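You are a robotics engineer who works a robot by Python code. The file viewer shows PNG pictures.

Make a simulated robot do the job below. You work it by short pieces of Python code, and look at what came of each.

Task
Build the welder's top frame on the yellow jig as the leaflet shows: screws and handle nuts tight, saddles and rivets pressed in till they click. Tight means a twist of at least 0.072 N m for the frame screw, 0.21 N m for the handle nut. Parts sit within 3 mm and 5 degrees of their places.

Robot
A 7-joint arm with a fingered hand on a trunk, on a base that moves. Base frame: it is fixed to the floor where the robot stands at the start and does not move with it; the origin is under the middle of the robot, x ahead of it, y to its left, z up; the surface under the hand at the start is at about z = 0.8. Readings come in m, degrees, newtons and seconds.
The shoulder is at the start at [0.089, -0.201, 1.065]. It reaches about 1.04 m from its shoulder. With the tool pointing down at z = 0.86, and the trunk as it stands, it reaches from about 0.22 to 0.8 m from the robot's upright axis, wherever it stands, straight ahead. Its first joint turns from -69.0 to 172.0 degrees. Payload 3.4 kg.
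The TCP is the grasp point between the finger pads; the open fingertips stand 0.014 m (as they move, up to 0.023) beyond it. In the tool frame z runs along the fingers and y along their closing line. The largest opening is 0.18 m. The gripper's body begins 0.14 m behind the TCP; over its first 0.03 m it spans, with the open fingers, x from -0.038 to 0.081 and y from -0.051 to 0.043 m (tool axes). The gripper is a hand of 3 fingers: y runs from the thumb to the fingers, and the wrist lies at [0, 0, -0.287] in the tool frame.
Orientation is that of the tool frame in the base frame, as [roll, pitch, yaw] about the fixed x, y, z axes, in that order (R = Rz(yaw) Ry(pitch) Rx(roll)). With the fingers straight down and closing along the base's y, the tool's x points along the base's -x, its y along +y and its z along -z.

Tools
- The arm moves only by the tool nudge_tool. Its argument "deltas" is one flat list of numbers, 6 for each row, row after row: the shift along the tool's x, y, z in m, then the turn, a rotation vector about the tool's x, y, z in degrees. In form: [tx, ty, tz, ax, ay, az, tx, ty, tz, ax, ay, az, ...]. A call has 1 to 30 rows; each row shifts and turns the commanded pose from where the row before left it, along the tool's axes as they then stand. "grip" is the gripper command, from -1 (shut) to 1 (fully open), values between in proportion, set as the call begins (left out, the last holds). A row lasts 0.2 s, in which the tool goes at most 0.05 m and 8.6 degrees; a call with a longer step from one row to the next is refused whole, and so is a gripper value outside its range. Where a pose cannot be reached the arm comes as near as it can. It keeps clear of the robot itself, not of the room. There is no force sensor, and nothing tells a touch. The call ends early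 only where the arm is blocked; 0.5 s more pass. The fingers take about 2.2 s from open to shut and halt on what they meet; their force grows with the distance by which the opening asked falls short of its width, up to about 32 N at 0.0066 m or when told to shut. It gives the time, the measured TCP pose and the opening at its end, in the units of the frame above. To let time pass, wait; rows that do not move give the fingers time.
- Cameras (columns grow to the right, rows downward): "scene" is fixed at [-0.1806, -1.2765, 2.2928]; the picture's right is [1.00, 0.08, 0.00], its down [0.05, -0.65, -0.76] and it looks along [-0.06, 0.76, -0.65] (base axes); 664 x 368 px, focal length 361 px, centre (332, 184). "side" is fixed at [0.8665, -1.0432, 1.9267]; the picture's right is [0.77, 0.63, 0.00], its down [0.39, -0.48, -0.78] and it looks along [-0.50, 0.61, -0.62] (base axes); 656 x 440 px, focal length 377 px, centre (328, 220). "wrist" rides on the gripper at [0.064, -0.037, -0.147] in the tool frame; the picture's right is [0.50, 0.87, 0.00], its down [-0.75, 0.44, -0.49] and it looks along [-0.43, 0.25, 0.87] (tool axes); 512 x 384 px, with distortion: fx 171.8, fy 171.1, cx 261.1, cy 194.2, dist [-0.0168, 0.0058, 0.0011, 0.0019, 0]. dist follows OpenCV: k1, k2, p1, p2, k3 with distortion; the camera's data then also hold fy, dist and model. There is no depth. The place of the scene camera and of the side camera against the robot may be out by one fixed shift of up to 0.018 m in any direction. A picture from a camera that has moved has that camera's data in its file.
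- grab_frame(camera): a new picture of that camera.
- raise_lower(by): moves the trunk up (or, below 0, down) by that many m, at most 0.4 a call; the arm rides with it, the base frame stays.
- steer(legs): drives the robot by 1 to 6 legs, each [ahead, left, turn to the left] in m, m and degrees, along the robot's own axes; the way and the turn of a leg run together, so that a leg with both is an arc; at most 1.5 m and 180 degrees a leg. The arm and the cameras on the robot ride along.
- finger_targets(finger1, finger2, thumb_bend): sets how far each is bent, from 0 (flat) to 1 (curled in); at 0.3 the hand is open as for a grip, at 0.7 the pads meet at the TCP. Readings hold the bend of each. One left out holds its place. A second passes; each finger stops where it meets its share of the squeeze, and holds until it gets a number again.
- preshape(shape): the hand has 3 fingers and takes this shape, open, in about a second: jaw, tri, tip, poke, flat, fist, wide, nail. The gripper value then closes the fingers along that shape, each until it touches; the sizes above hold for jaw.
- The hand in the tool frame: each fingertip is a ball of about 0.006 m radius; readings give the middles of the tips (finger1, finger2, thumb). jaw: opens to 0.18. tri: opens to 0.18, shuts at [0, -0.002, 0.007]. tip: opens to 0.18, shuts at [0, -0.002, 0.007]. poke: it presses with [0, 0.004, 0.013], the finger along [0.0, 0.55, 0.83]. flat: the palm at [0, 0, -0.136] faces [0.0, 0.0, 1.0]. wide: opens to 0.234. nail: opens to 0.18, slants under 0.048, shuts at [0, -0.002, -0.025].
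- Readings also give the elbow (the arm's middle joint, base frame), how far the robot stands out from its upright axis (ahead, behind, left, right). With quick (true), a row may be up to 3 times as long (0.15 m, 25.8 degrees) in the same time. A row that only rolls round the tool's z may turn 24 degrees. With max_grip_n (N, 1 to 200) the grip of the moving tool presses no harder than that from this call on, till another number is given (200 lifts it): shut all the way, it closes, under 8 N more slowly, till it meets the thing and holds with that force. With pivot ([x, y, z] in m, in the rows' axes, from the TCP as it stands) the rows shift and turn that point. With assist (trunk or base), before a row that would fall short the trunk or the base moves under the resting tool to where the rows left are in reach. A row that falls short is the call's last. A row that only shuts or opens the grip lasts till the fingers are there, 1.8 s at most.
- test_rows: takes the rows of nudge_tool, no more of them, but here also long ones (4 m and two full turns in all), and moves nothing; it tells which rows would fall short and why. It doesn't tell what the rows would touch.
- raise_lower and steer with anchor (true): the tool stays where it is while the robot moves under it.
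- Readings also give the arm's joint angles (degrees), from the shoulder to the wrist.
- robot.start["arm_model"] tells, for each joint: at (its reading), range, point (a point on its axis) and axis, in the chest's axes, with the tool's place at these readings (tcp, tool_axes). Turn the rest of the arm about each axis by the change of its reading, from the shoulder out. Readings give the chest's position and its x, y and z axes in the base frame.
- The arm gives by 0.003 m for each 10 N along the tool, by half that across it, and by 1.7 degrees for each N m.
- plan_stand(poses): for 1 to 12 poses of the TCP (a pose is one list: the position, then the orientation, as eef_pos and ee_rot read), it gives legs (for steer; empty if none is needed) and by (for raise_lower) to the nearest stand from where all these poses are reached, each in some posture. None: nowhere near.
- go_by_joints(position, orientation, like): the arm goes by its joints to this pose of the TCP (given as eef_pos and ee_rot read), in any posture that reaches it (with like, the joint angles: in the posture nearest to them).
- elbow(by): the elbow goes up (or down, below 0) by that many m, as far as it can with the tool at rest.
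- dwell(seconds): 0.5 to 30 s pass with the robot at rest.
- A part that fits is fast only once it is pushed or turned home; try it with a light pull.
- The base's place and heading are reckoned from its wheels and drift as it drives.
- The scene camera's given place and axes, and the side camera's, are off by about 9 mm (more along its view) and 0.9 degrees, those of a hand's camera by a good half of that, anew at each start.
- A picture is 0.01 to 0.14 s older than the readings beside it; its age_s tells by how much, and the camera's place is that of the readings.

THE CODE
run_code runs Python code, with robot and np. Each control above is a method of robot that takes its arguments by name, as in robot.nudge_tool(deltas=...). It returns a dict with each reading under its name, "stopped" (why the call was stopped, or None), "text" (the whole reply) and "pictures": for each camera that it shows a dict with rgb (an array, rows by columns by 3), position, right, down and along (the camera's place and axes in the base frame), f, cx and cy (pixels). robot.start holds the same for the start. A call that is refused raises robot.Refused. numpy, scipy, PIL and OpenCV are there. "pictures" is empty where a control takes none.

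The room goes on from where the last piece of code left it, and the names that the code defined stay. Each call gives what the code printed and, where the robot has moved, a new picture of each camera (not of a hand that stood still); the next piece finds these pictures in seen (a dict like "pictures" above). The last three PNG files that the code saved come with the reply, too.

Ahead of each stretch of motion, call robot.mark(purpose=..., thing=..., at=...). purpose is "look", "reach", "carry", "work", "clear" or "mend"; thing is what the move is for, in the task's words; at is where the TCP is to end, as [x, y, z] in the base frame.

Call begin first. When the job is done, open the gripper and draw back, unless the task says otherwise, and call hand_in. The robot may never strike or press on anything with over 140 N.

Request:
begin()

```text
The code runs in /workdir/runs/start0.
time: 0.0
eef_pos: [0.3745, -0.3665, 1.107]
ee_rot: [180.0, -0.1, 179.9]
gripper_width: 0.1796
shape: jaw
bend: [0.3, 0.3, 0.3]
fingertips: [[0.0829, 0.0485, 0.0075], [-0.0828, 0.0479, 0.007], [0.0002, -0.0963, 0.0071]]
joint angles: [28.1, 127.0, 9.3, 104.9, -47.9, 102.4, 107.9]
elbow: [0.0586, -0.5054, 1.3009]
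trunk travel left (down, up): [-0.175, 0.367]
robot x, y, heading: [-0.0033, -0.0034, 0.2]
stands out: [0.468, 0.255, 0.235, 0.594]
chest position: [0.0725, -0.0069, 1.0686]
chest axes: [[0.9726, 0.0012, -0.2327], [0.0, 1.0, 0.0054], [0.2327, -0.0052, 0.9725]]
at 0 s; pictures: scene, wrist, side
```

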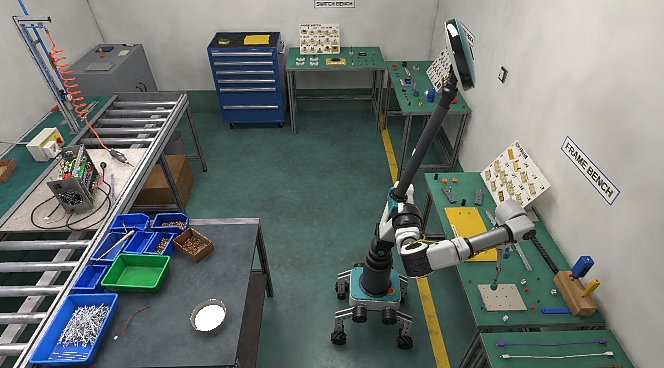

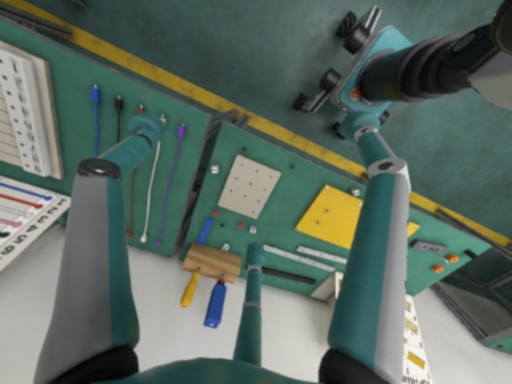

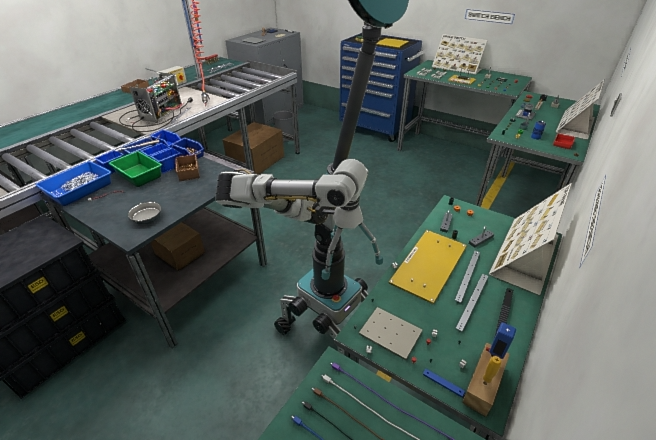

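```python
import numpy as np, cv2, json
from PIL import Image
print(robot.start.keys())
for k,v in robot.start.items():
    if k not in('pictures','text'): print(k, v)
for c,p in robot.start['pictures'].items():
    print(c,{k:v for k,v in p.items() if k!='rgb'})
def crop(img,x0,y0,x1,y1,s,name):
    a=img[y0:y1,x0:x1]
    a=cv2.resize(a,None,fx=s,fy=s,interpolation=cv2.INTER_CUBIC)
    Image.fromarray(a).save(name)
P=robot.start['pictures']
crop(P['side']['rgb'],340,170,600,430,4,'a.png')
crop(P['scene']['rgb'],410,130,630,350,5,'b.png')
crop(P['wrist']['rgb'],170,120,500,384,4,'c.png')
```

```text
dict_keys(['stopped', 'text', 'time', 'eef_pos', 'ee_rot', 'gripper_width', 'shape', 'bend', 'fingertips', 'joint angles', 'elbow', 'trunk travel left (down, up)', 'robot x, y, heading', 'stands out', 'chest position', 'chest axes', 'pictures', 'arm_model'])
stopped None
time 0.0
eef_pos [0.3745, -0.3665, 1.107]
ee_rot [180.0, -0.1, 179.9]
gripper_width 0.1796
shape jaw
bend [0.3, 0.3, 0.3]
fingertips [[0.0829, 0.0485, 0.0075], [-0.0828, 0.0479, 0.007], [0.0002, -0.0963, 0.0071]]
joint angles [28.1, 127.0, 9.3, 104.9, -47.9, 102.4, 107.9]
elbow [0.0586, -0.5054, 1.3009]
trunk travel left (down, up) [-0.175, 0.367]
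robot x, y, heading [-0.0033, -0.0034, 0.2]
stands out [0.468, 0.255, 0.235, 0.594]
chest position [0.0725, -0.0069, 1.0686]
chest axes [[0.9726, 0.0012, -0.2327], [0.0, 1.0, 0.0054], [0.2327, -0.0052, 0.9725]]
arm_model {'at': [28.07, 126.98, 9.31, 104.88, -47.86, 102.37, 107.85], 'range': [[-66.0, 170.0], [-23.0, 147.0], [-147.0, 147.0], [2.0, 144.0], [-164.0, 164.0], [-115.0, 115.0], [-172.0, 172.0]], 'point': [[0.0169, -0.1203, 0.0007], [0.0168, -0.1953, 0.0011], [-0.0161, -0.2871, 0.0628], [-0.067, -0.4983, 0.2253], [0.0279, -0.488, 0.2948], [0.2148, -0.3522, 0.3917], [0.2277, -0.3528, 0.3382]], 'axis': [[-0.0012, -1.0, 0.0052], [-0.8812, -0.0014, -0.4728], [-0.2854, -0.7957, 0.5342], [-0.5146, 0.5975, 0.615], [0.8547, 0.3004, 0.4233], [-0.2947, 0.9522, -0.0807], [0.2342, -0.0099, -0.9721]], 'slides': [False, False, False, False, False, False, False], 'tcp': [0.2821, -0.3551, 0.1125], 'tool_axes': [[-0.9722, 0.0013, -0.2343], [0.0036, 0.9999, -0.0094], [0.2342, -0.0099, -0.9721]]}
scene {'position': array([-0.1806, -1.2765,  2.2928]), 'right': array([0.9969, 0.0783, 0.    ]), 'down': array([ 0.0509, -0.6483, -0.7597]), 'along': array([-0.0595,  0.7573, -0.6503]), 'f': 361.3, 'cx': 332.0, 'cy': 184.0, 'age_s': 0.057}
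wrist {'position': array([ 0.3102, -0.4041,  1.2539]), 'right': array([-0.4985,  0.867 ,  0.0017]), 'down': array([0.7556, 0.4335, 0.4911]), 'along': array([ 0.425 ,  0.2461, -0.8711]), 'f': 171.8, 'cx': 261.1, 'cy': 194.2, 'fy': 171.1, 'dist': array([-0.0168,  0.0058,  0.0011,  0.0019,  0.    ]), 'model': 'radial', 'age_s': 0.037}
side {'position': array([ 0.8665, -1.0432,  1.9267]), 'right': array([0.7738, 0.6335, 0.    ]), 'down': array([ 0.3935, -0.4807, -0.7836]), 'along': array([-0.4964,  0.6064, -0.6212]), 'f': 377.4, 'cx': 328.0, 'cy': 220.0, 'age_s': 0.041}
at 0 s; pictures: a.png, b.png, c.png
```

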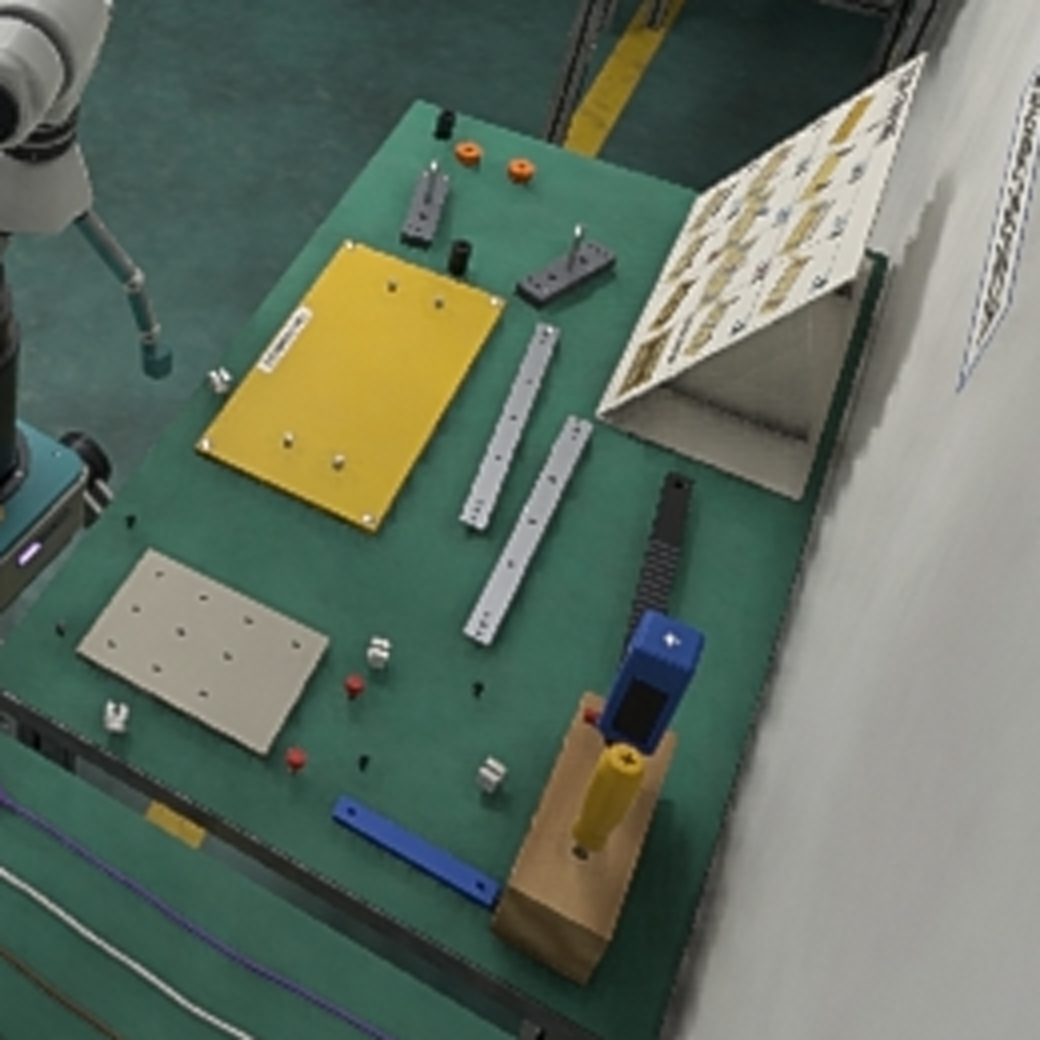

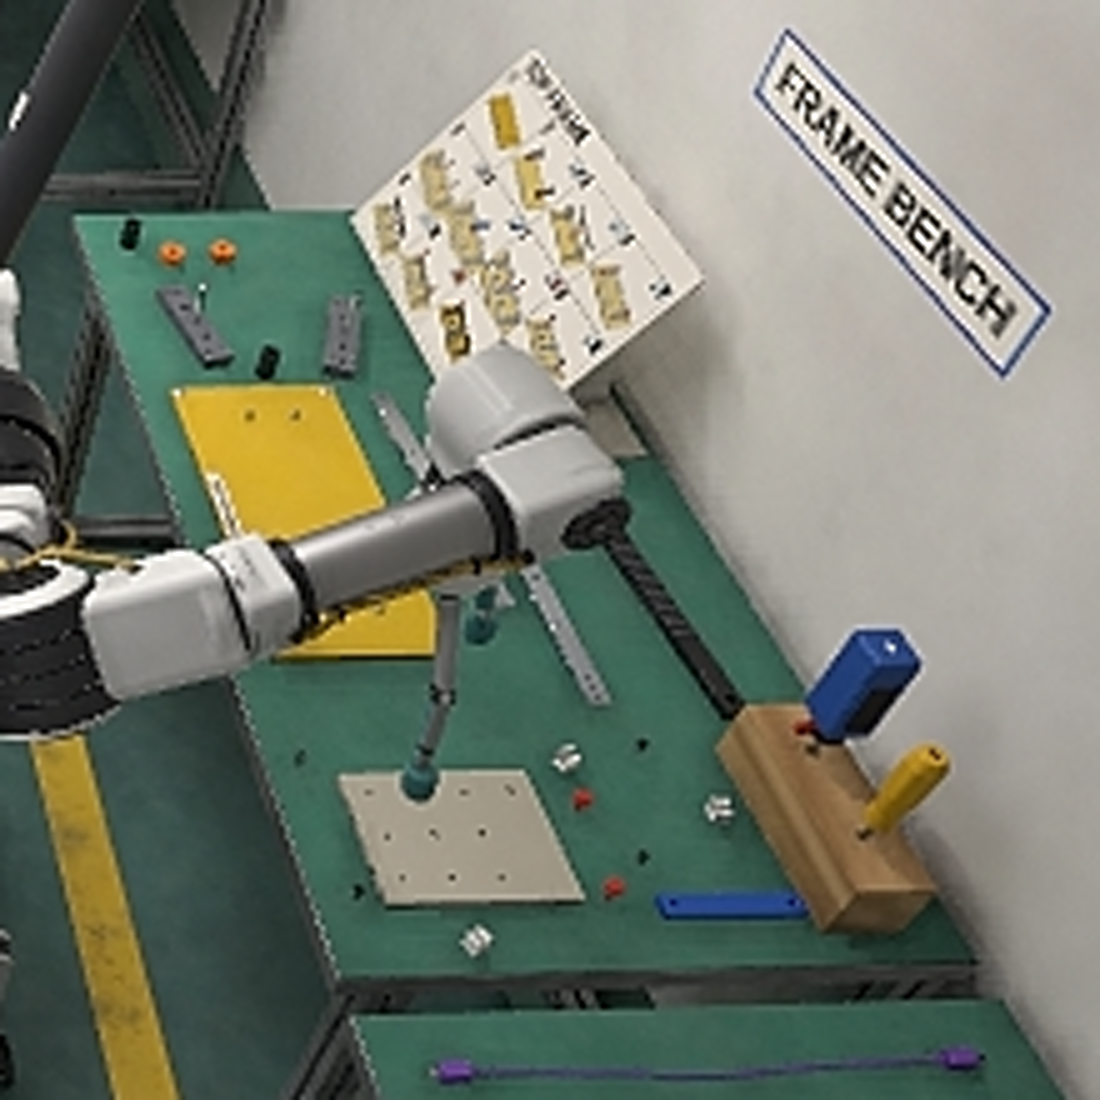

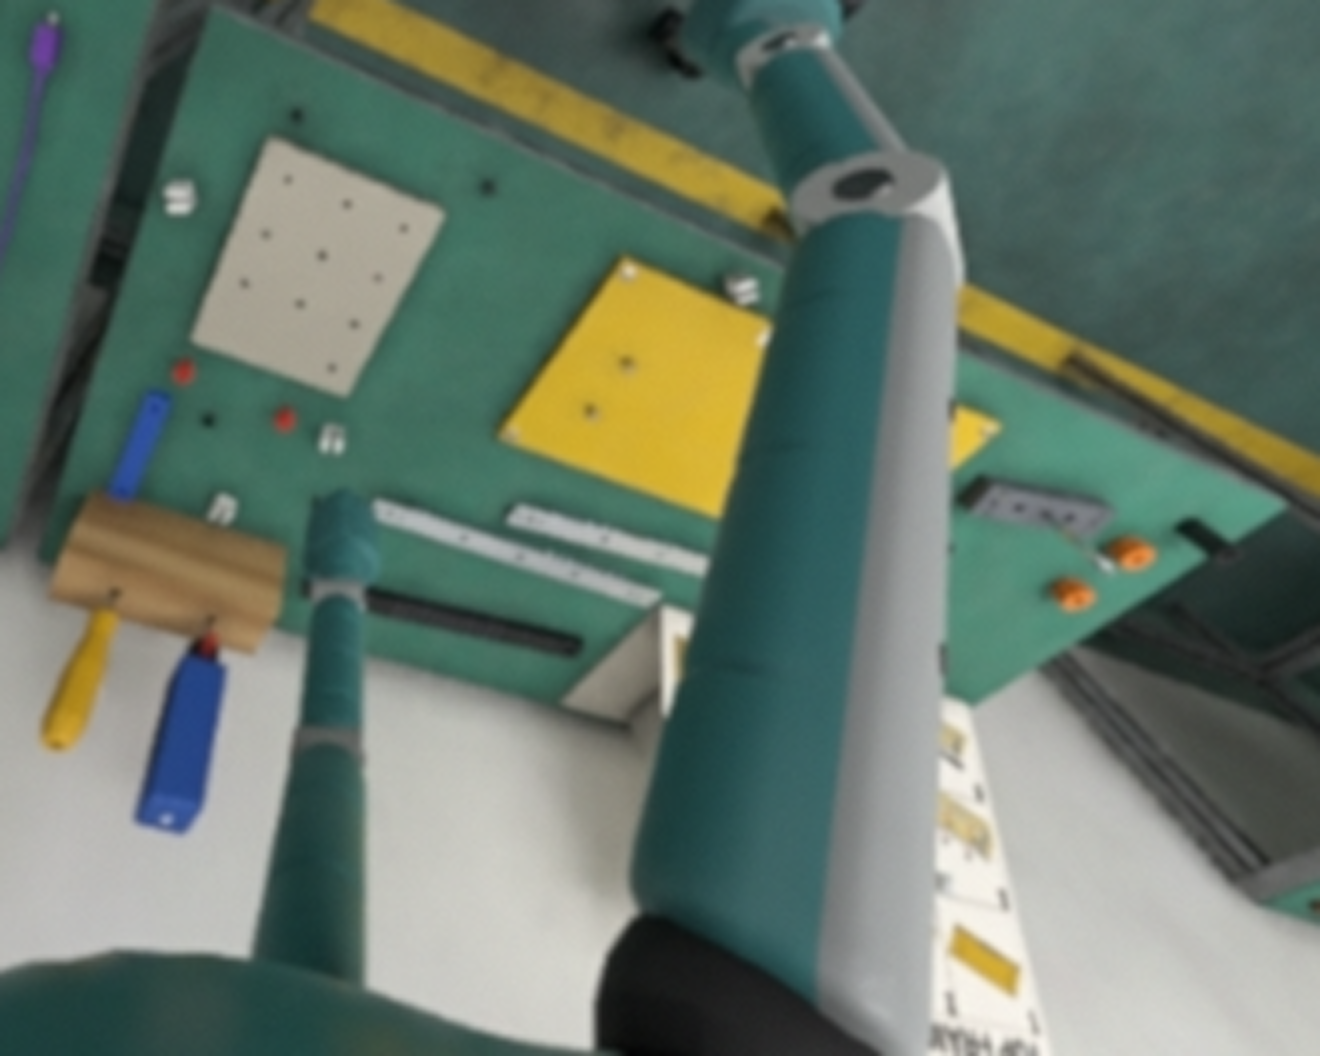

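```python
from scipy.spatial.transform import Rotation as Rot
def proj(p,X):
    X=np.asarray(X,float); d=X-p['position']
    x=d@p['right']; y=d@p['down']; z=d@p['along']
    a=x/z; b=y/z
    if 'dist' in p:
        k1,k2,p1,p2,k3=p['dist']; r2=a*a+b*b
        g=1+k1*r2+k2*r2*r2+k3*r2**3
        a,b=a*g+2*p1*a*b+p2*(r2+2*a*a), b*g+p1*(r2+2*b*b)+2*p2*a*b
    u=p['cx']+p['f']*a; v=p['cy']+p.get('fy',p['f'])*b
    u=np.where(z>0,u,-1e4)
    return np.stack([u,v],-1)
def ray(p,uv):
    u,v=uv
    a=(u-p['cx'])/p['f']; b=(v-p['cy'])/p.get('fy',p['f'])
    if 'dist' in p:
        k1,k2,p1,p2,k3=p['dist']; a0,b0=a,b
        for i in range(20):
            r2=a*a+b*b; g=1+k1*r2+k2*r2*r2+k3*r2**3
            a,b=(a0-2*p1*a*b-p2*(r2+2*a*a))/g,(b0-p1*(r2+2*b*b)-2*p2*a*b)/g
    d=a*p['right']+b*p['down']+p['along']
    return d/np.linalg.norm(d)
def onz(p,uv,z):
    d=ray(p,uv); t=(z-p['position'][2])/d[2]
    return p['position']+t*d
def tri(obs):
    A=np.zeros((3,3)); b=np.zeros(3)
    for p,uv in obs:
        d=ray(p,uv); M=np.eye(3)-np.outer(d,d); A+=M; b+=M@p['position']
    X=np.linalg.solve(A,b)
    return X,[np.round(proj(p,X)-np.array(uv),1) for p,uv in obs]
def rect(p,x0,x1,y0,y1,z,res=0.001,grid=0.05):
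    # picture: up = +x, left = +y
    xs=np.arange(x1,x0,-res); ys=np.arange(y1,y0,-res)
    X=np.stack(np.broadcast_arrays(xs[:,None],ys[None,:],z),-1)
    uv=proj(p,X).astype(np.float32)
    im=cv2.remap(p['rgb'],uv[...,0],uv[...,1],cv2.INTER_CUBIC)
    if grid:
        for x in np.arange(np.ceil(x0/grid)*grid,x1,grid):
            r=int(round((x1-x)/res)); cv2.line(im,(0,r),(10,r),(255,0,255),1); cv2.putText(im,'%.3f'%x,(12,r+4),0,0.4,(255,0,255),1)
            for y in np.arange(np.ceil(y0/grid)*grid,y1,grid):
                c=int(round((y1-y)/res)); cv2.circle(im,(c,r),1,(255,0,255),-1)
        for y in np.arange(np.ceil(y0/grid)*grid,y1,grid):
            c=int(round((y1-y)/res)); cv2.line(im,(c,0),(c,10),(255,0,255),1); cv2.putText(im,'%.3f'%y,(c-20,22),0,0.35,(255,0,255),1)
    return im
def save(a,n): Image.fromarray(a).save(n)
S0=P['side'];C0=P['scene'];W0=P['wrist']
sd=lambda u,v:(340+(u+.5)/4-.5,170+(v+.5)/4-.5)
sc=lambda u,v:(410+(u+.5)/5-.5,130+(v+.5)/5-.5)
wr=lambda u,v:(170+(u+.5)/4-.5,120+(v+.5)/4-.5)
print('plate c',tri([(S0,sd(150,548)),(C0,sc(340,775)),(W0,wr(445,212))]))
print('plate c',tri([(S0,sd(268,752)),(C0,sc(585,898)),(W0,wr(192,342))]))
print('jig c',tri([(S0,sd(350,242)),(C0,sc(172,388)),(W0,wr(1000,427))]))
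print('leaf TL',tri([(S0,sd(924,54)),(C0,sc(533,50))]))
print('leaf TR',tri([(S0,sd(853,280)),(C0,sc(705,280))]))
print('leaf BL',tri([(S0,sd(697,195)),(C0,sc(350,217))]))
print('leaf BR',tri([(S0,sd(598,412)),(W0,wr(660,605))]))
print('blue top',tri([(S0,sd(671,638)),(C0,sc(891,647)),(W0,wr(166,818))]))
print('yellow top',tri([(S0,sd(627,758)),(C0,sc(935,752)),(W0,wr(60,742))]))
save(rect(S0,0.2,0.85,-0.65,0.55,0.8),'a.png');save(rect(C0,0.2,0.85,-0.65,0.55,0.8),'b.png');save(rect(W0,0.2,0.85,-0.65,0.55,0.8),'c.png')
```

```text
plate c (array([ 0.43676768, -0.25033499,  0.81977573]), [array([-2.8,  0. ]), array([2.4, 2.6]), array([5.6, 3. ])])
plate c (array([ 0.62304381, -0.36201273,  0.82178782]), [array([-3.4, -0.8]), array([2.3, 2.4]), array([3.8, 3. ])])
jig c (array([0.36771991, 0.31423773, 0.77598751]), [array([1.1, 1.1]), array([0.3, 1.7]), array([5.7, 1.1])])
leaf TL (array([0.80656601, 0.67953867, 1.04616293]), [array([ 0.6, -0.8]), array([-0.2,  0.6])])
leaf TR (array([0.8476518 , 0.23711169, 1.05061919]), [array([ 1.1, -1.6]), array([-0.3,  1.2])])
leaf BL (array([0.65019435, 0.66425871, 0.7843789 ]), [array([ 0.4, -0.6]), array([-0.1,  0.5])])
leaf BR (array([0.69861886, 0.18005104, 0.8044797 ]), [array([-1.2,  3.2]), array([2.9, 2.8])])
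blue top (array([ 0.845479  , -0.23720701,  1.03172305]), [array([-2.6,  0.2]), array([2.3, 3.6]), array([5. , 5.2])])
yellow top (array([ 0.8540759 , -0.32250805,  1.00151752]), [array([-2.7, -0.6]), array([1.7, 4. ]), array([4.1, 5.3])])
at 0 s; pictures: a.png, b.png, c.png
```

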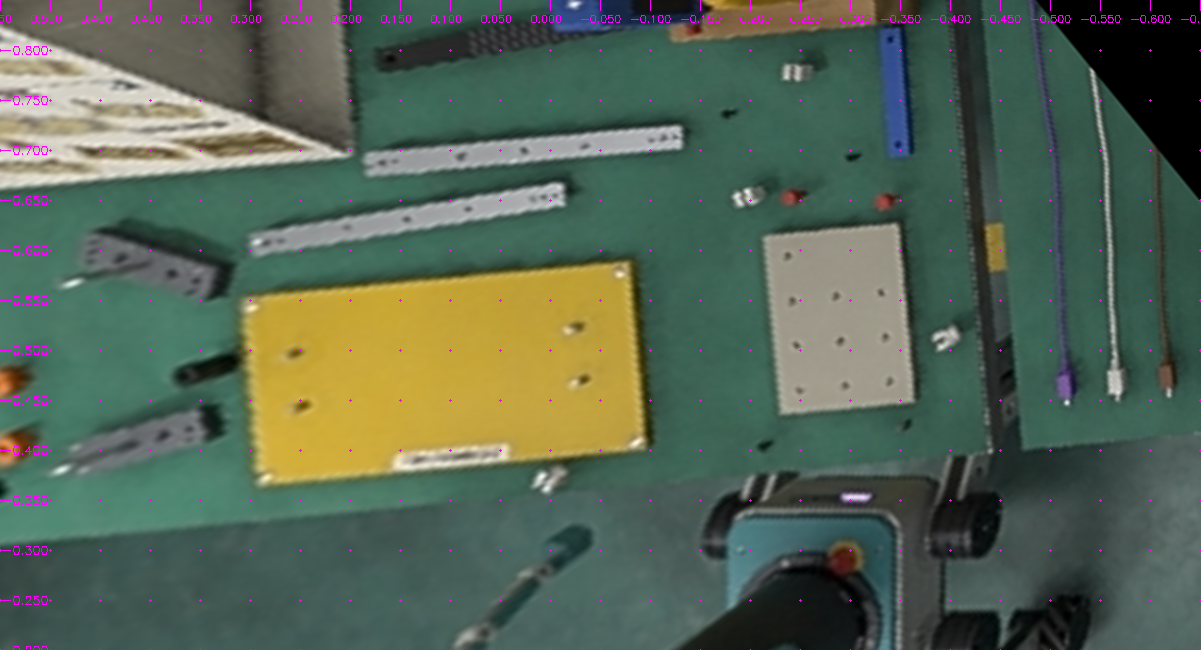

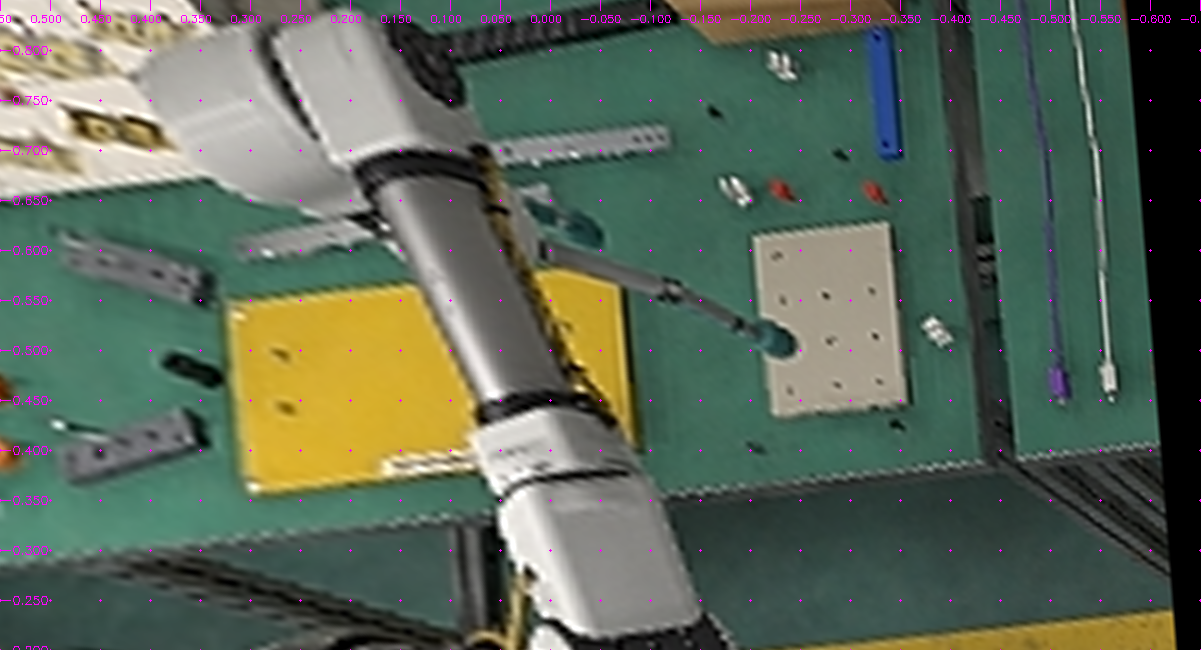

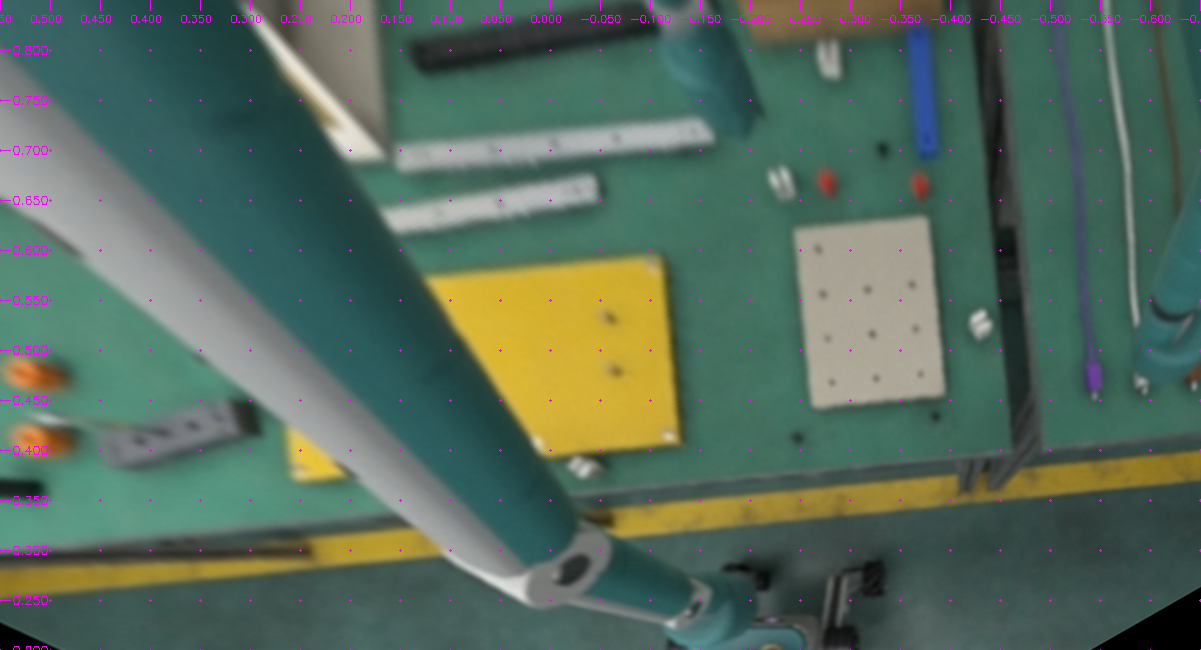

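```python
def quadrect(p,uvs,W,H):
    M=cv2.getPerspectiveTransform(np.float32([[0,0],[W,0],[W,H],[0,H]]),np.float32(uvs))
    return cv2.warpPerspective(p['rgb'],M,(W,H),flags=cv2.INTER_CUBIC|cv2.WARP_INVERSE_MAP)
save(quadrect(C0,[sc(533,50),sc(705,280),sc(505,455),sc(350,217)],1200,800),'a.png')
import inspect
print([m for m in dir(robot) if not m.startswith('_')])
def RPY(r): return Rot.from_euler('xyz',r,degrees=True)
for pose in [[0.85,-0.24,1.0,180,0,180],[0.85,-0.32,1.0,180,0,180],[0.42,0.53,0.82,180,0,180],[0.6,0.4,0.82,180,0,180],[0.8,0.05,0.82,180,0,180],[0.36,0.0,0.82,180,0,180],[0.43,-0.35,0.82,180,0,180],[0.77,-0.25,0.82,180,0,180]]:
    r=robot.plan_stand(poses=[pose]); print(pose,r['text'])
```

```text
['Refused', 'start']
[0.85, -0.24, 1.0, 180, 0, 180] legs: [[0.225, 0.0, 0.0]]
by: 0.0
[0.85, -0.32, 1.0, 180, 0, 180] legs: [[0.225, 0.0, 0.0]]
by: 0.0
[0.42, 0.53, 0.82, 180, 0, 180] legs: [[0.075, 0.225, 0.0]]
by: 0.0
[0.6, 0.4, 0.82, 180, 0, 180] legs: [[0.15, 0.15, 0.0]]
by: 0.0
[0.8, 0.05, 0.82, 180, 0, 180] legs: [[0.15, 0.075, 0.0]]
by: 0.0
[0.36, 0.0, 0.82, 180, 0, 180] legs: []
by: 0.0
[0.43, -0.35, 0.82, 180, 0, 180] legs: []
by: 0.0
[0.77, -0.25, 0.82, 180, 0, 180] legs: [[0.075, 0.0, 0.0]]
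by: 0.0
at 0 s; pictures: scene, wrist, side, a.png
```

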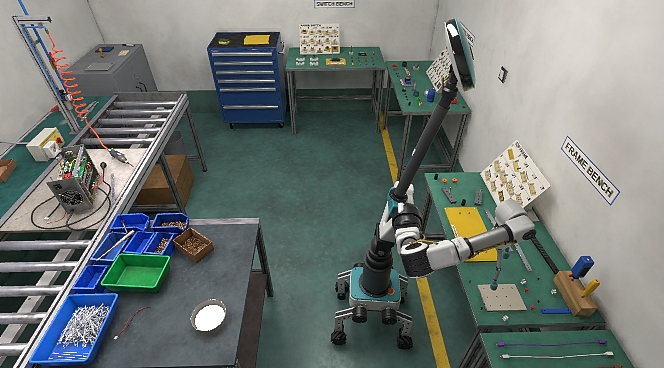

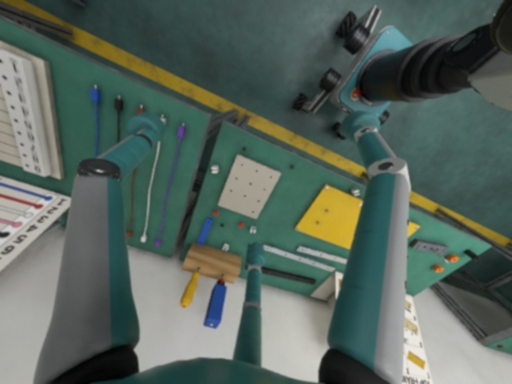

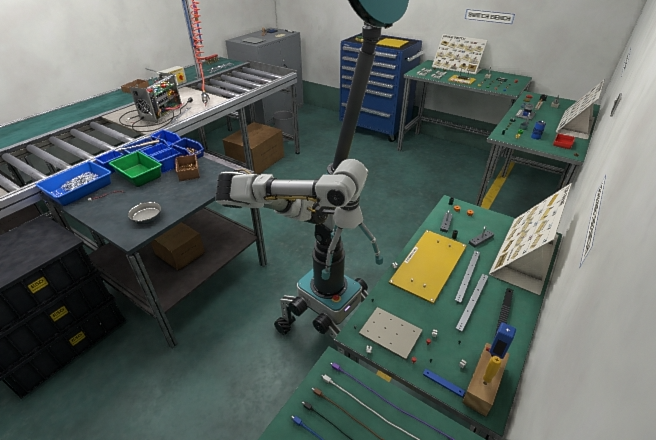

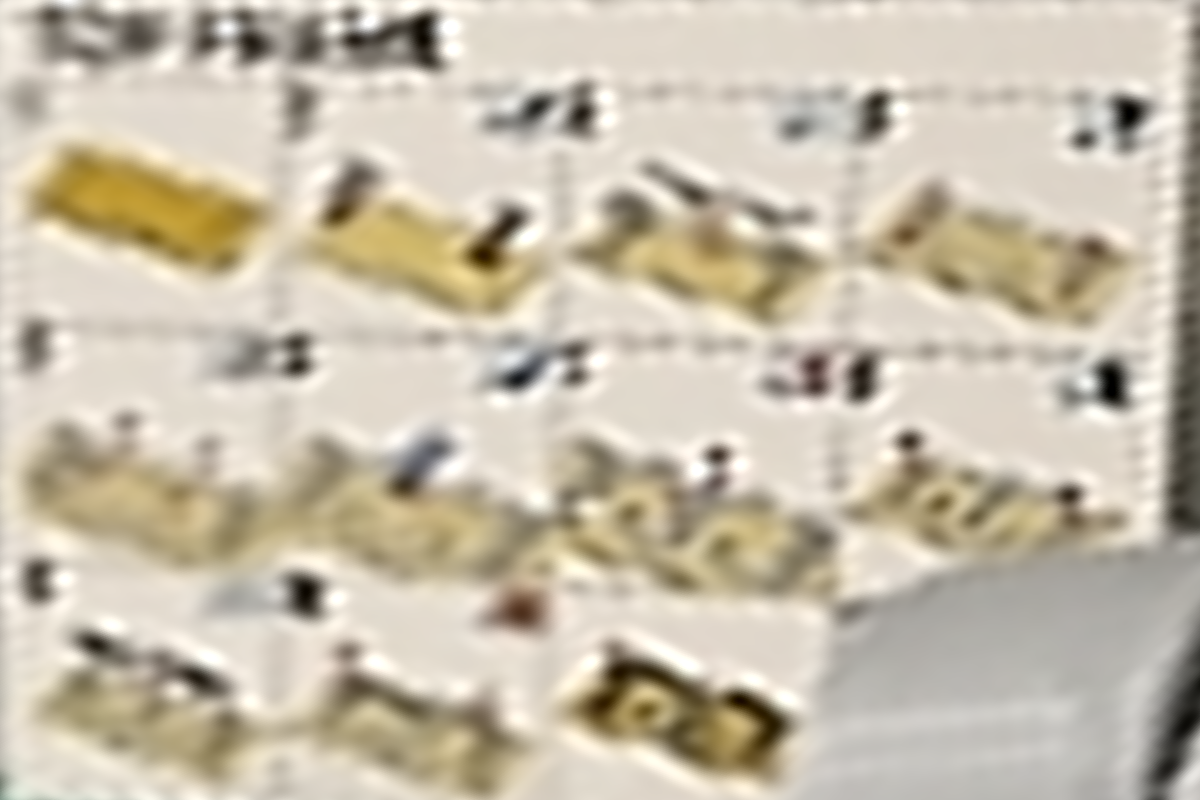

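```python
save(rect(W0,-0.3,0.6,-0.6,0.7,0.05,res=0.0015,grid=0.1),'a.png')
save(rect(C0,-0.4,0.6,-0.6,0.8,0.05,res=0.0015,grid=0.1),'b.png')
crop(C0['rgb'],320,160,500,368,5,'c.png')
AM=robot.start['arm_model']
def fk(q,st,full=False):
    R=np.eye(3); t=np.zeros(3); pts=[];axs=[]
    for i in range(7):
        a=np.array(AM['axis'][i]); a=a/np.linalg.norm(a); p=np.array(AM['point'][i])
        pts.append(R@p+t); axs.append(R@a)
        Ri=Rot.from_rotvec(a*np.radians(q[i]-AM['at'][i])).as_matrix()
        t=R@(p-Ri@p)+t; R=R@Ri
    C=np.array(st['chest axes']).T; c=np.array(st['chest position'])
    T=C@(R@np.array(AM['tcp'])+t)+c
    Rt=C@R@np.array(AM['tool_axes']).T
    if full: return T,Rt,[C@p+c for p in pts],[C@a for a in axs]
    return T,Rt
T,Rt,pts,axs=fk(robot.start['joint angles'],robot.start,True)
print(T,Rt,np.round(pts,3))
```

```text
[ 0.37285153 -0.36246087  1.11047578] [[-1.00008178  0.00227751  0.00146211]
 [ 0.00231391  0.99994488 -0.00580857]
 [-0.00151281 -0.00582298 -0.99991284]] [[ 0.089 -0.127  1.065]
 [ 0.089 -0.202  1.065]
 [ 0.071 -0.294  1.132]
 [ 0.06  -0.506  1.301]
 [ 0.168 -0.496  1.346]
 [ 0.372 -0.361  1.398]
 [ 0.372 -0.361  1.343]]
at 0 s; pictures: a.png, b.png, c.png
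```

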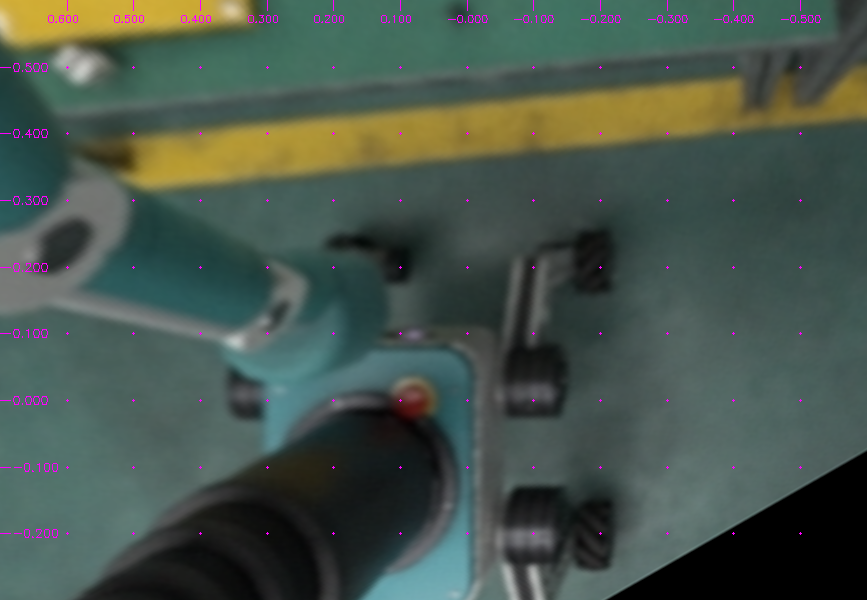

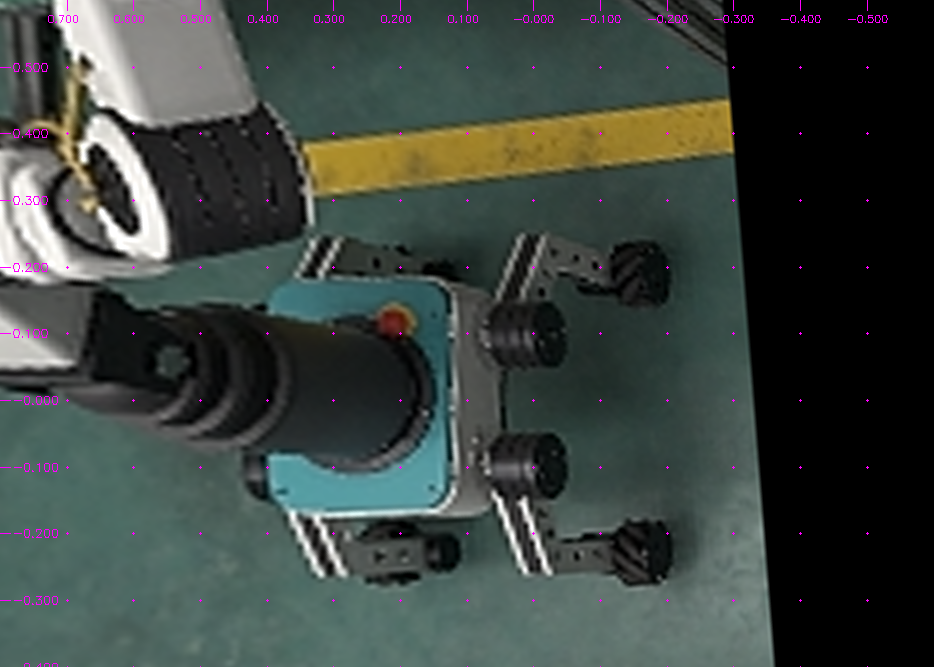

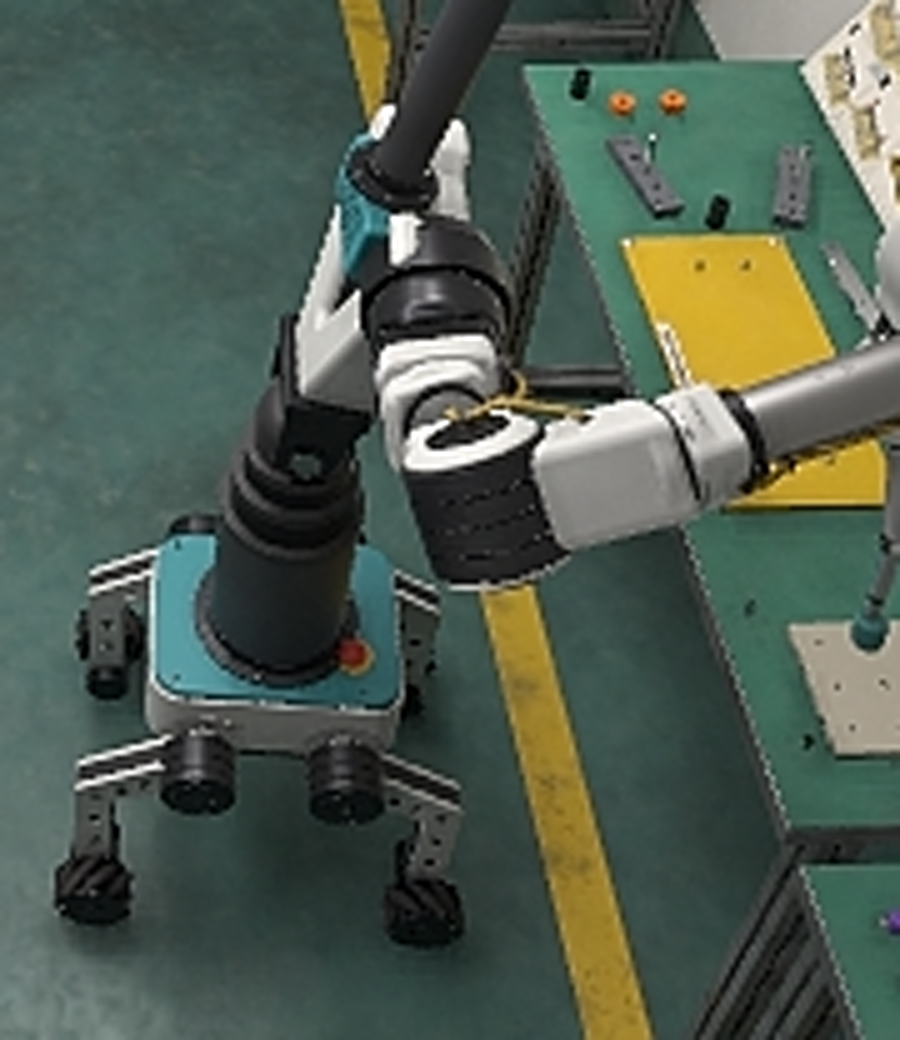

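```python
from scipy.optimize import least_squares
LIM=np.array(AM['range'])
def ik(T,R,st,q0,w=0.0005):
    def f(q):
        t,r=fk(q,st)
        return np.r_[(t-T),0.2*Rot.from_matrix(r@R.T).as_rotvec(),w*np.radians(q-q0)]
    s=least_squares(f,np.clip(q0,LIM[:,0]+1,LIM[:,1]-1),bounds=(LIM[:,0],LIM[:,1]),max_nfev=60)
    return s.x,np.linalg.norm(s.fun[:6])
def Rdown(yaw):  # yaw: direction of tool x in the base frame
    return RPY([180,0,yaw]).as_matrix()
st=robot.start; q0=np.array(st['joint angles'])
import time; t0=time.time()
for x in [0.7,0.55,0.4,0.25]:
    row=''
    for y in [0.35,0.2,0.05,-0.1,-0.3,-0.5,-0.7]:
        q,e=ik(np.array([x,y,0.83]),Rdown(180),st,q0)
        row+=(' %-34s'%(' '.join('%d'%a for a in q) if e<0.002 else '--'))
    print(x,row)
print(time.time()-t0)
```

```text
0.7  --                                 --                                 --                                 --                                 -41 146 26 69 -44 67 99            -43 140 11 51 -32 71 72            --                                
0.55  --                                 --                                 --                                 -42 146 51 101 -64 68 143          -21 136 16 102 -54 59 113          -14 119 7 85 -60 70 89             -28 117 6 49 -48 76 56            
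0.4  --                                 --                                 --                                 -26 146 40 127 -62 55 158          0 119 6 127 -70 66 128             32 116 -33 108 -68 70 92           30 111 -39 75 -64 76 61           
0.25  --                                 --                                 --                                 --                                 --                                 55 136 -64 125 -67 63 81           54 127 -71 90 -60 68 52           
4.095818281173706
at 0 s; pictures: none, as the robot has not moved
```

```python
AX=[np.array(a)/np.linalg.norm(a) for a in AM['axis']]; PT=[np.array(p) for p in AM['point']]
def rodr(a,th):
    K=np.array([[0,-a[2],a[1]],[a[2],0,-a[0]],[-a[1],a[0],0]]); return np.eye(3)+np.sin(th)*K+(1-np.cos(th))*K@K
def orth(M):
    U,_,V=np.linalg.svd(M); return U@V
TA=orth(np.array(AM['tool_axes']).T)
def fk(q,st,full=False):
    R=orth(np.array(st['chest axes']).T); t=np.array(st['chest position'],float); pts=[];axs=[]
    for i in range(7):
        pts.append(R@PT[i]+t); axs.append(R@AX[i])
        Ri=rodr(AX[i],np.radians(q[i]-AM['at'][i]))
        t=R@(PT[i]-Ri@PT[i])+t; R=R@Ri
    T=R@np.array(AM['tcp'])+t; Rt=R@TA
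    return (T,Rt,pts,axs) if full else (T,Rt)
def ik(T,R,st,q0,w=0.0005):
    q0=np.array(q0,float)
    def f(q):
        t,r=fk(q,st)
        return np.r_[(t-T),0.2*Rot.from_matrix(r@R.T).as_rotvec(),w*np.radians(q-q0)]
    def J(q):
        t,r,pts,axs=fk(q,st,True)
        return np.radians(1)*np.vstack([np.array([np.cross(a,t-p) for a,p in zip(axs,pts)]).T,0.2*np.array(axs).T,w*np.eye(7)])
    s=least_squares(f,np.clip(q0,LIM[:,0]+1,LIM[:,1]-1),jac=J,bounds=(LIM[:,0],LIM[:,1]),max_nfev=60)
    return s.x,np.linalg.norm(s.fun[:6])
sh=np.array([0.089,-0.202])
for z in [0.83,1.0]:
  for r in [0.22,0.28,0.35,0.45,0.55,0.65,0.7]:
    row=''
    for ang in [30,15,0,-30,-60,-90,-120]:
        xy=sh+r*np.array([np.cos(np.radians(ang)),np.sin(np.radians(ang))])
        q,e=ik(np.r_[xy,z],Rdown(270+ang),st,[10,120,0,100,-60,70,20])
        row+=(' %-29s'%(' '.join('%d'%a for a in q) if e<0.002 else '--'))
    print(z,r,row)
```

```text
0.83 0.22  -65 139 90 143 -78 88 73      -65 124 89 143 -79 90 73      -65 110 89 143 -79 92 74      82 101 -59 143 -79 92 74      113 128 -83 143 -81 103 76    --                            --                           
0.83 0.28  -39 146 61 135 -70 64 59      -16 146 30 136 -60 48 50      -6 140 13 136 -60 48 50       23 130 -24 135 -65 55 54      43 146 -62 136 -60 49 50      --                            --                           
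0.83 0.35  -65 146 87 122 -80 87 59      -26 146 37 124 -61 55 47      -14 140 19 124 -58 52 45      16 125 -18 123 -64 60 50      42 140 -61 124 -59 53 45      --                            -7 146 -130 143 59 43 -64    
0.83 0.45  --                            -42 146 53 105 -65 68 43      -23 146 21 106 -50 54 33      0 122 -5 105 -61 64 41        32 133 -57 106 -51 55 34      78 146 -85 104 -71 75 46      12 146 -135 122 37 39 -41    
0.83 0.55  --                            --                            -39 146 35 85 -53 65 28       -16 126 3 85 -52 65 28        26 123 -50 85 -50 63 27       55 138 -91 86 -48 62 26       35 146 -136 96 8 45 -13      
0.83 0.65  --                            --                            --                            -35 133 10 60 -40 69 14       12 109 -27 58 -57 77 20       53 125 -92 60 -41 70 14       65 146 -126 62 -29 65 9      
0.83 0.7  --                            --                            --                            -46 137 12 42 -32 75 6        -16 108 -6 40 -51 80 10       55 116 -93 41 -40 77 8        85 142 -108 39 -58 83 12     
1.0 0.22  11 146 38 135 -29 67 24       16 141 27 135 -34 71 32       23 136 15 134 -38 76 40       47 138 -16 133 -43 81 47      69 146 -38 132 -49 91 59      --                            --                           
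1.0 0.28  -5 146 50 126 -37 71 33       7 145 29 127 -35 69 29        13 139 17 126 -40 73 36       38 135 -14 125 -46 81 45      62 146 -42 124 -50 86 51      --                            --                           
1.0 0.35  -39 146 83 113 -56 90 49      -6 146 37 115 -39 72 31       3 142 20 115 -40 72 32        28 131 -9 114 -49 81 42       51 146 -45 114 -48 80 41      93 146 -54 112 -69 113 62     --                           
1.0 0.45  --                            -30 146 59 96 -52 85 36       -10 146 25 98 -40 74 26       11 130 -1 97 -50 82 34        41 138 -44 97 -48 81 33       78 146 -61 95 -67 101 45      --                           
1.0 0.55  --                            --                            -30 146 43 76 -49 85 25       -6 133 5 76 -46 83 23         32 127 -36 75 -52 87 27       57 144 -72 75 -51 87 26       --                           
1.0 0.65  --                            --                            --                            -26 138 9 48 -37 88 10        8 117 -13 45 -57 96 15        55 127 -67 45 -57 96 15       89 146 -61 44 -96 112 18     
1.0 0.7  --                            --                            --                            -42 144 8 23 -27 96 0         -19 119 -4 20 -44 100 2       48 113 -44 16 -77 105 3       80 135 -61 16 -97 108 3
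at 0 s; pictures: none, as the robot has not moved
```

```python
LOG=[]
ST=robot.start
def keep(r,tag=''):
    global ST
    ST=r; LOG.append((tag,r)); return r
def brief(r):
    print('t',r['time'],'stop',r['stopped'],'pos',r['eef_pos'],'rot',r['ee_rot'],'w',r['gripper_width'],'q',r['joint angles'],'base',r['robot x, y, heading'])
def leg_to(x,y,h):
    bx,by,bh=ST['robot x, y, heading']; th=np.radians(h-bh)
    d=RPY([0,0,-bh-(h-bh)/2]).as_matrix()[:2,:2]@np.array([x-bx,y-by])
    k=1 if abs(th)<1e-6 else (th/2)/np.sin(th/2)
    return [float(d[0]*k),float(d[1]*k),float(h-bh)]
robot.mark(purpose='look',thing='leaflet',at=[0.46,0.35,1.107])
r=keep(robot.steer(legs=[leg_to(-0.06,0.29,50)]),'standA'); print(r['text'])
```

```text
time: 2.8
eef_pos: [0.4666, 0.3516, 1.1067]
ee_rot: [179.7, -0.1, -129.7]
gripper_width: 0.1796
shape: jaw
bend: [0.3, 0.3, 0.3]
fingertips: [[0.0829, 0.0485, 0.0075], [-0.0828, 0.0479, 0.007], [0.0002, -0.0963, 0.0071]]
joint angles: [28.3, 126.6, 9.0, 104.7, -48.1, 102.6, 107.6]
elbow: [0.3731, 0.018, 1.2979]
trunk travel left (down, up): [-0.175, 0.367]
robot x, y, heading: [-0.0559, 0.2964, 50.2]
stands out: [0.468, 0.285, 0.265, 0.596]
chest position: [-0.0061, 0.3494, 1.0693]
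chest axes: [[0.6203, 0.749, -0.2328], [-0.7694, 0.6388, 0.0052], [0.1526, 0.1759, 0.9725]]
at 3 s; pictures: scene, wrist, side
```

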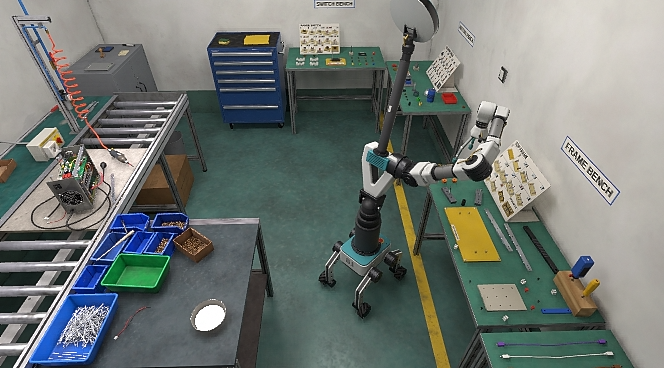

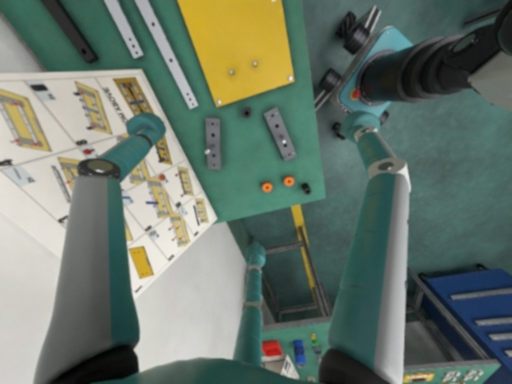

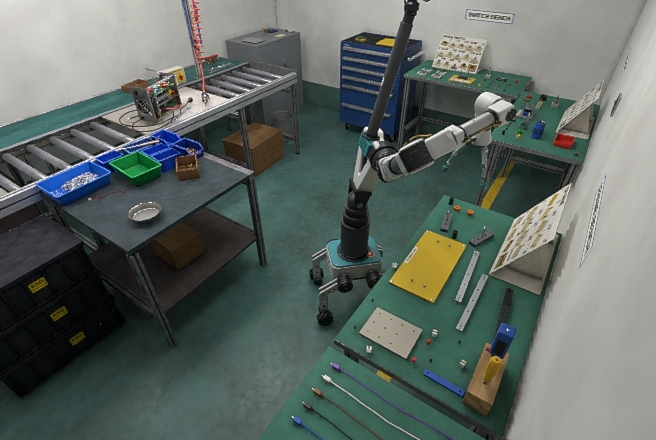

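```python
W1=seen['wrist'];C1=seen['scene'];S1=seen['side']
crop(W1['rgb'],0,0,340,310,4,'a.png')
crop(C1['rgb'],410,130,630,350,5,'b.png')
print({k:v for k,v in W1.items() if k!='rgb'})
```

```text
{'position': array([0.456 , 0.2784, 1.252 ]), 'right': array([-0.9854,  0.17  ,  0.0059]), 'down': array([0.1509, 0.8578, 0.4913]), 'along': array([ 0.0785,  0.485 , -0.871 ]), 'f': 171.8, 'cx': 261.1, 'cy': 194.2, 'fy': 171.1, 'dist': array([-0.0168,  0.0058,  0.0011,  0.0019,  0.    ]), 'model': 'radial', 'age_s': 0.05}
at 3 s; pictures: a.png, b.png
```

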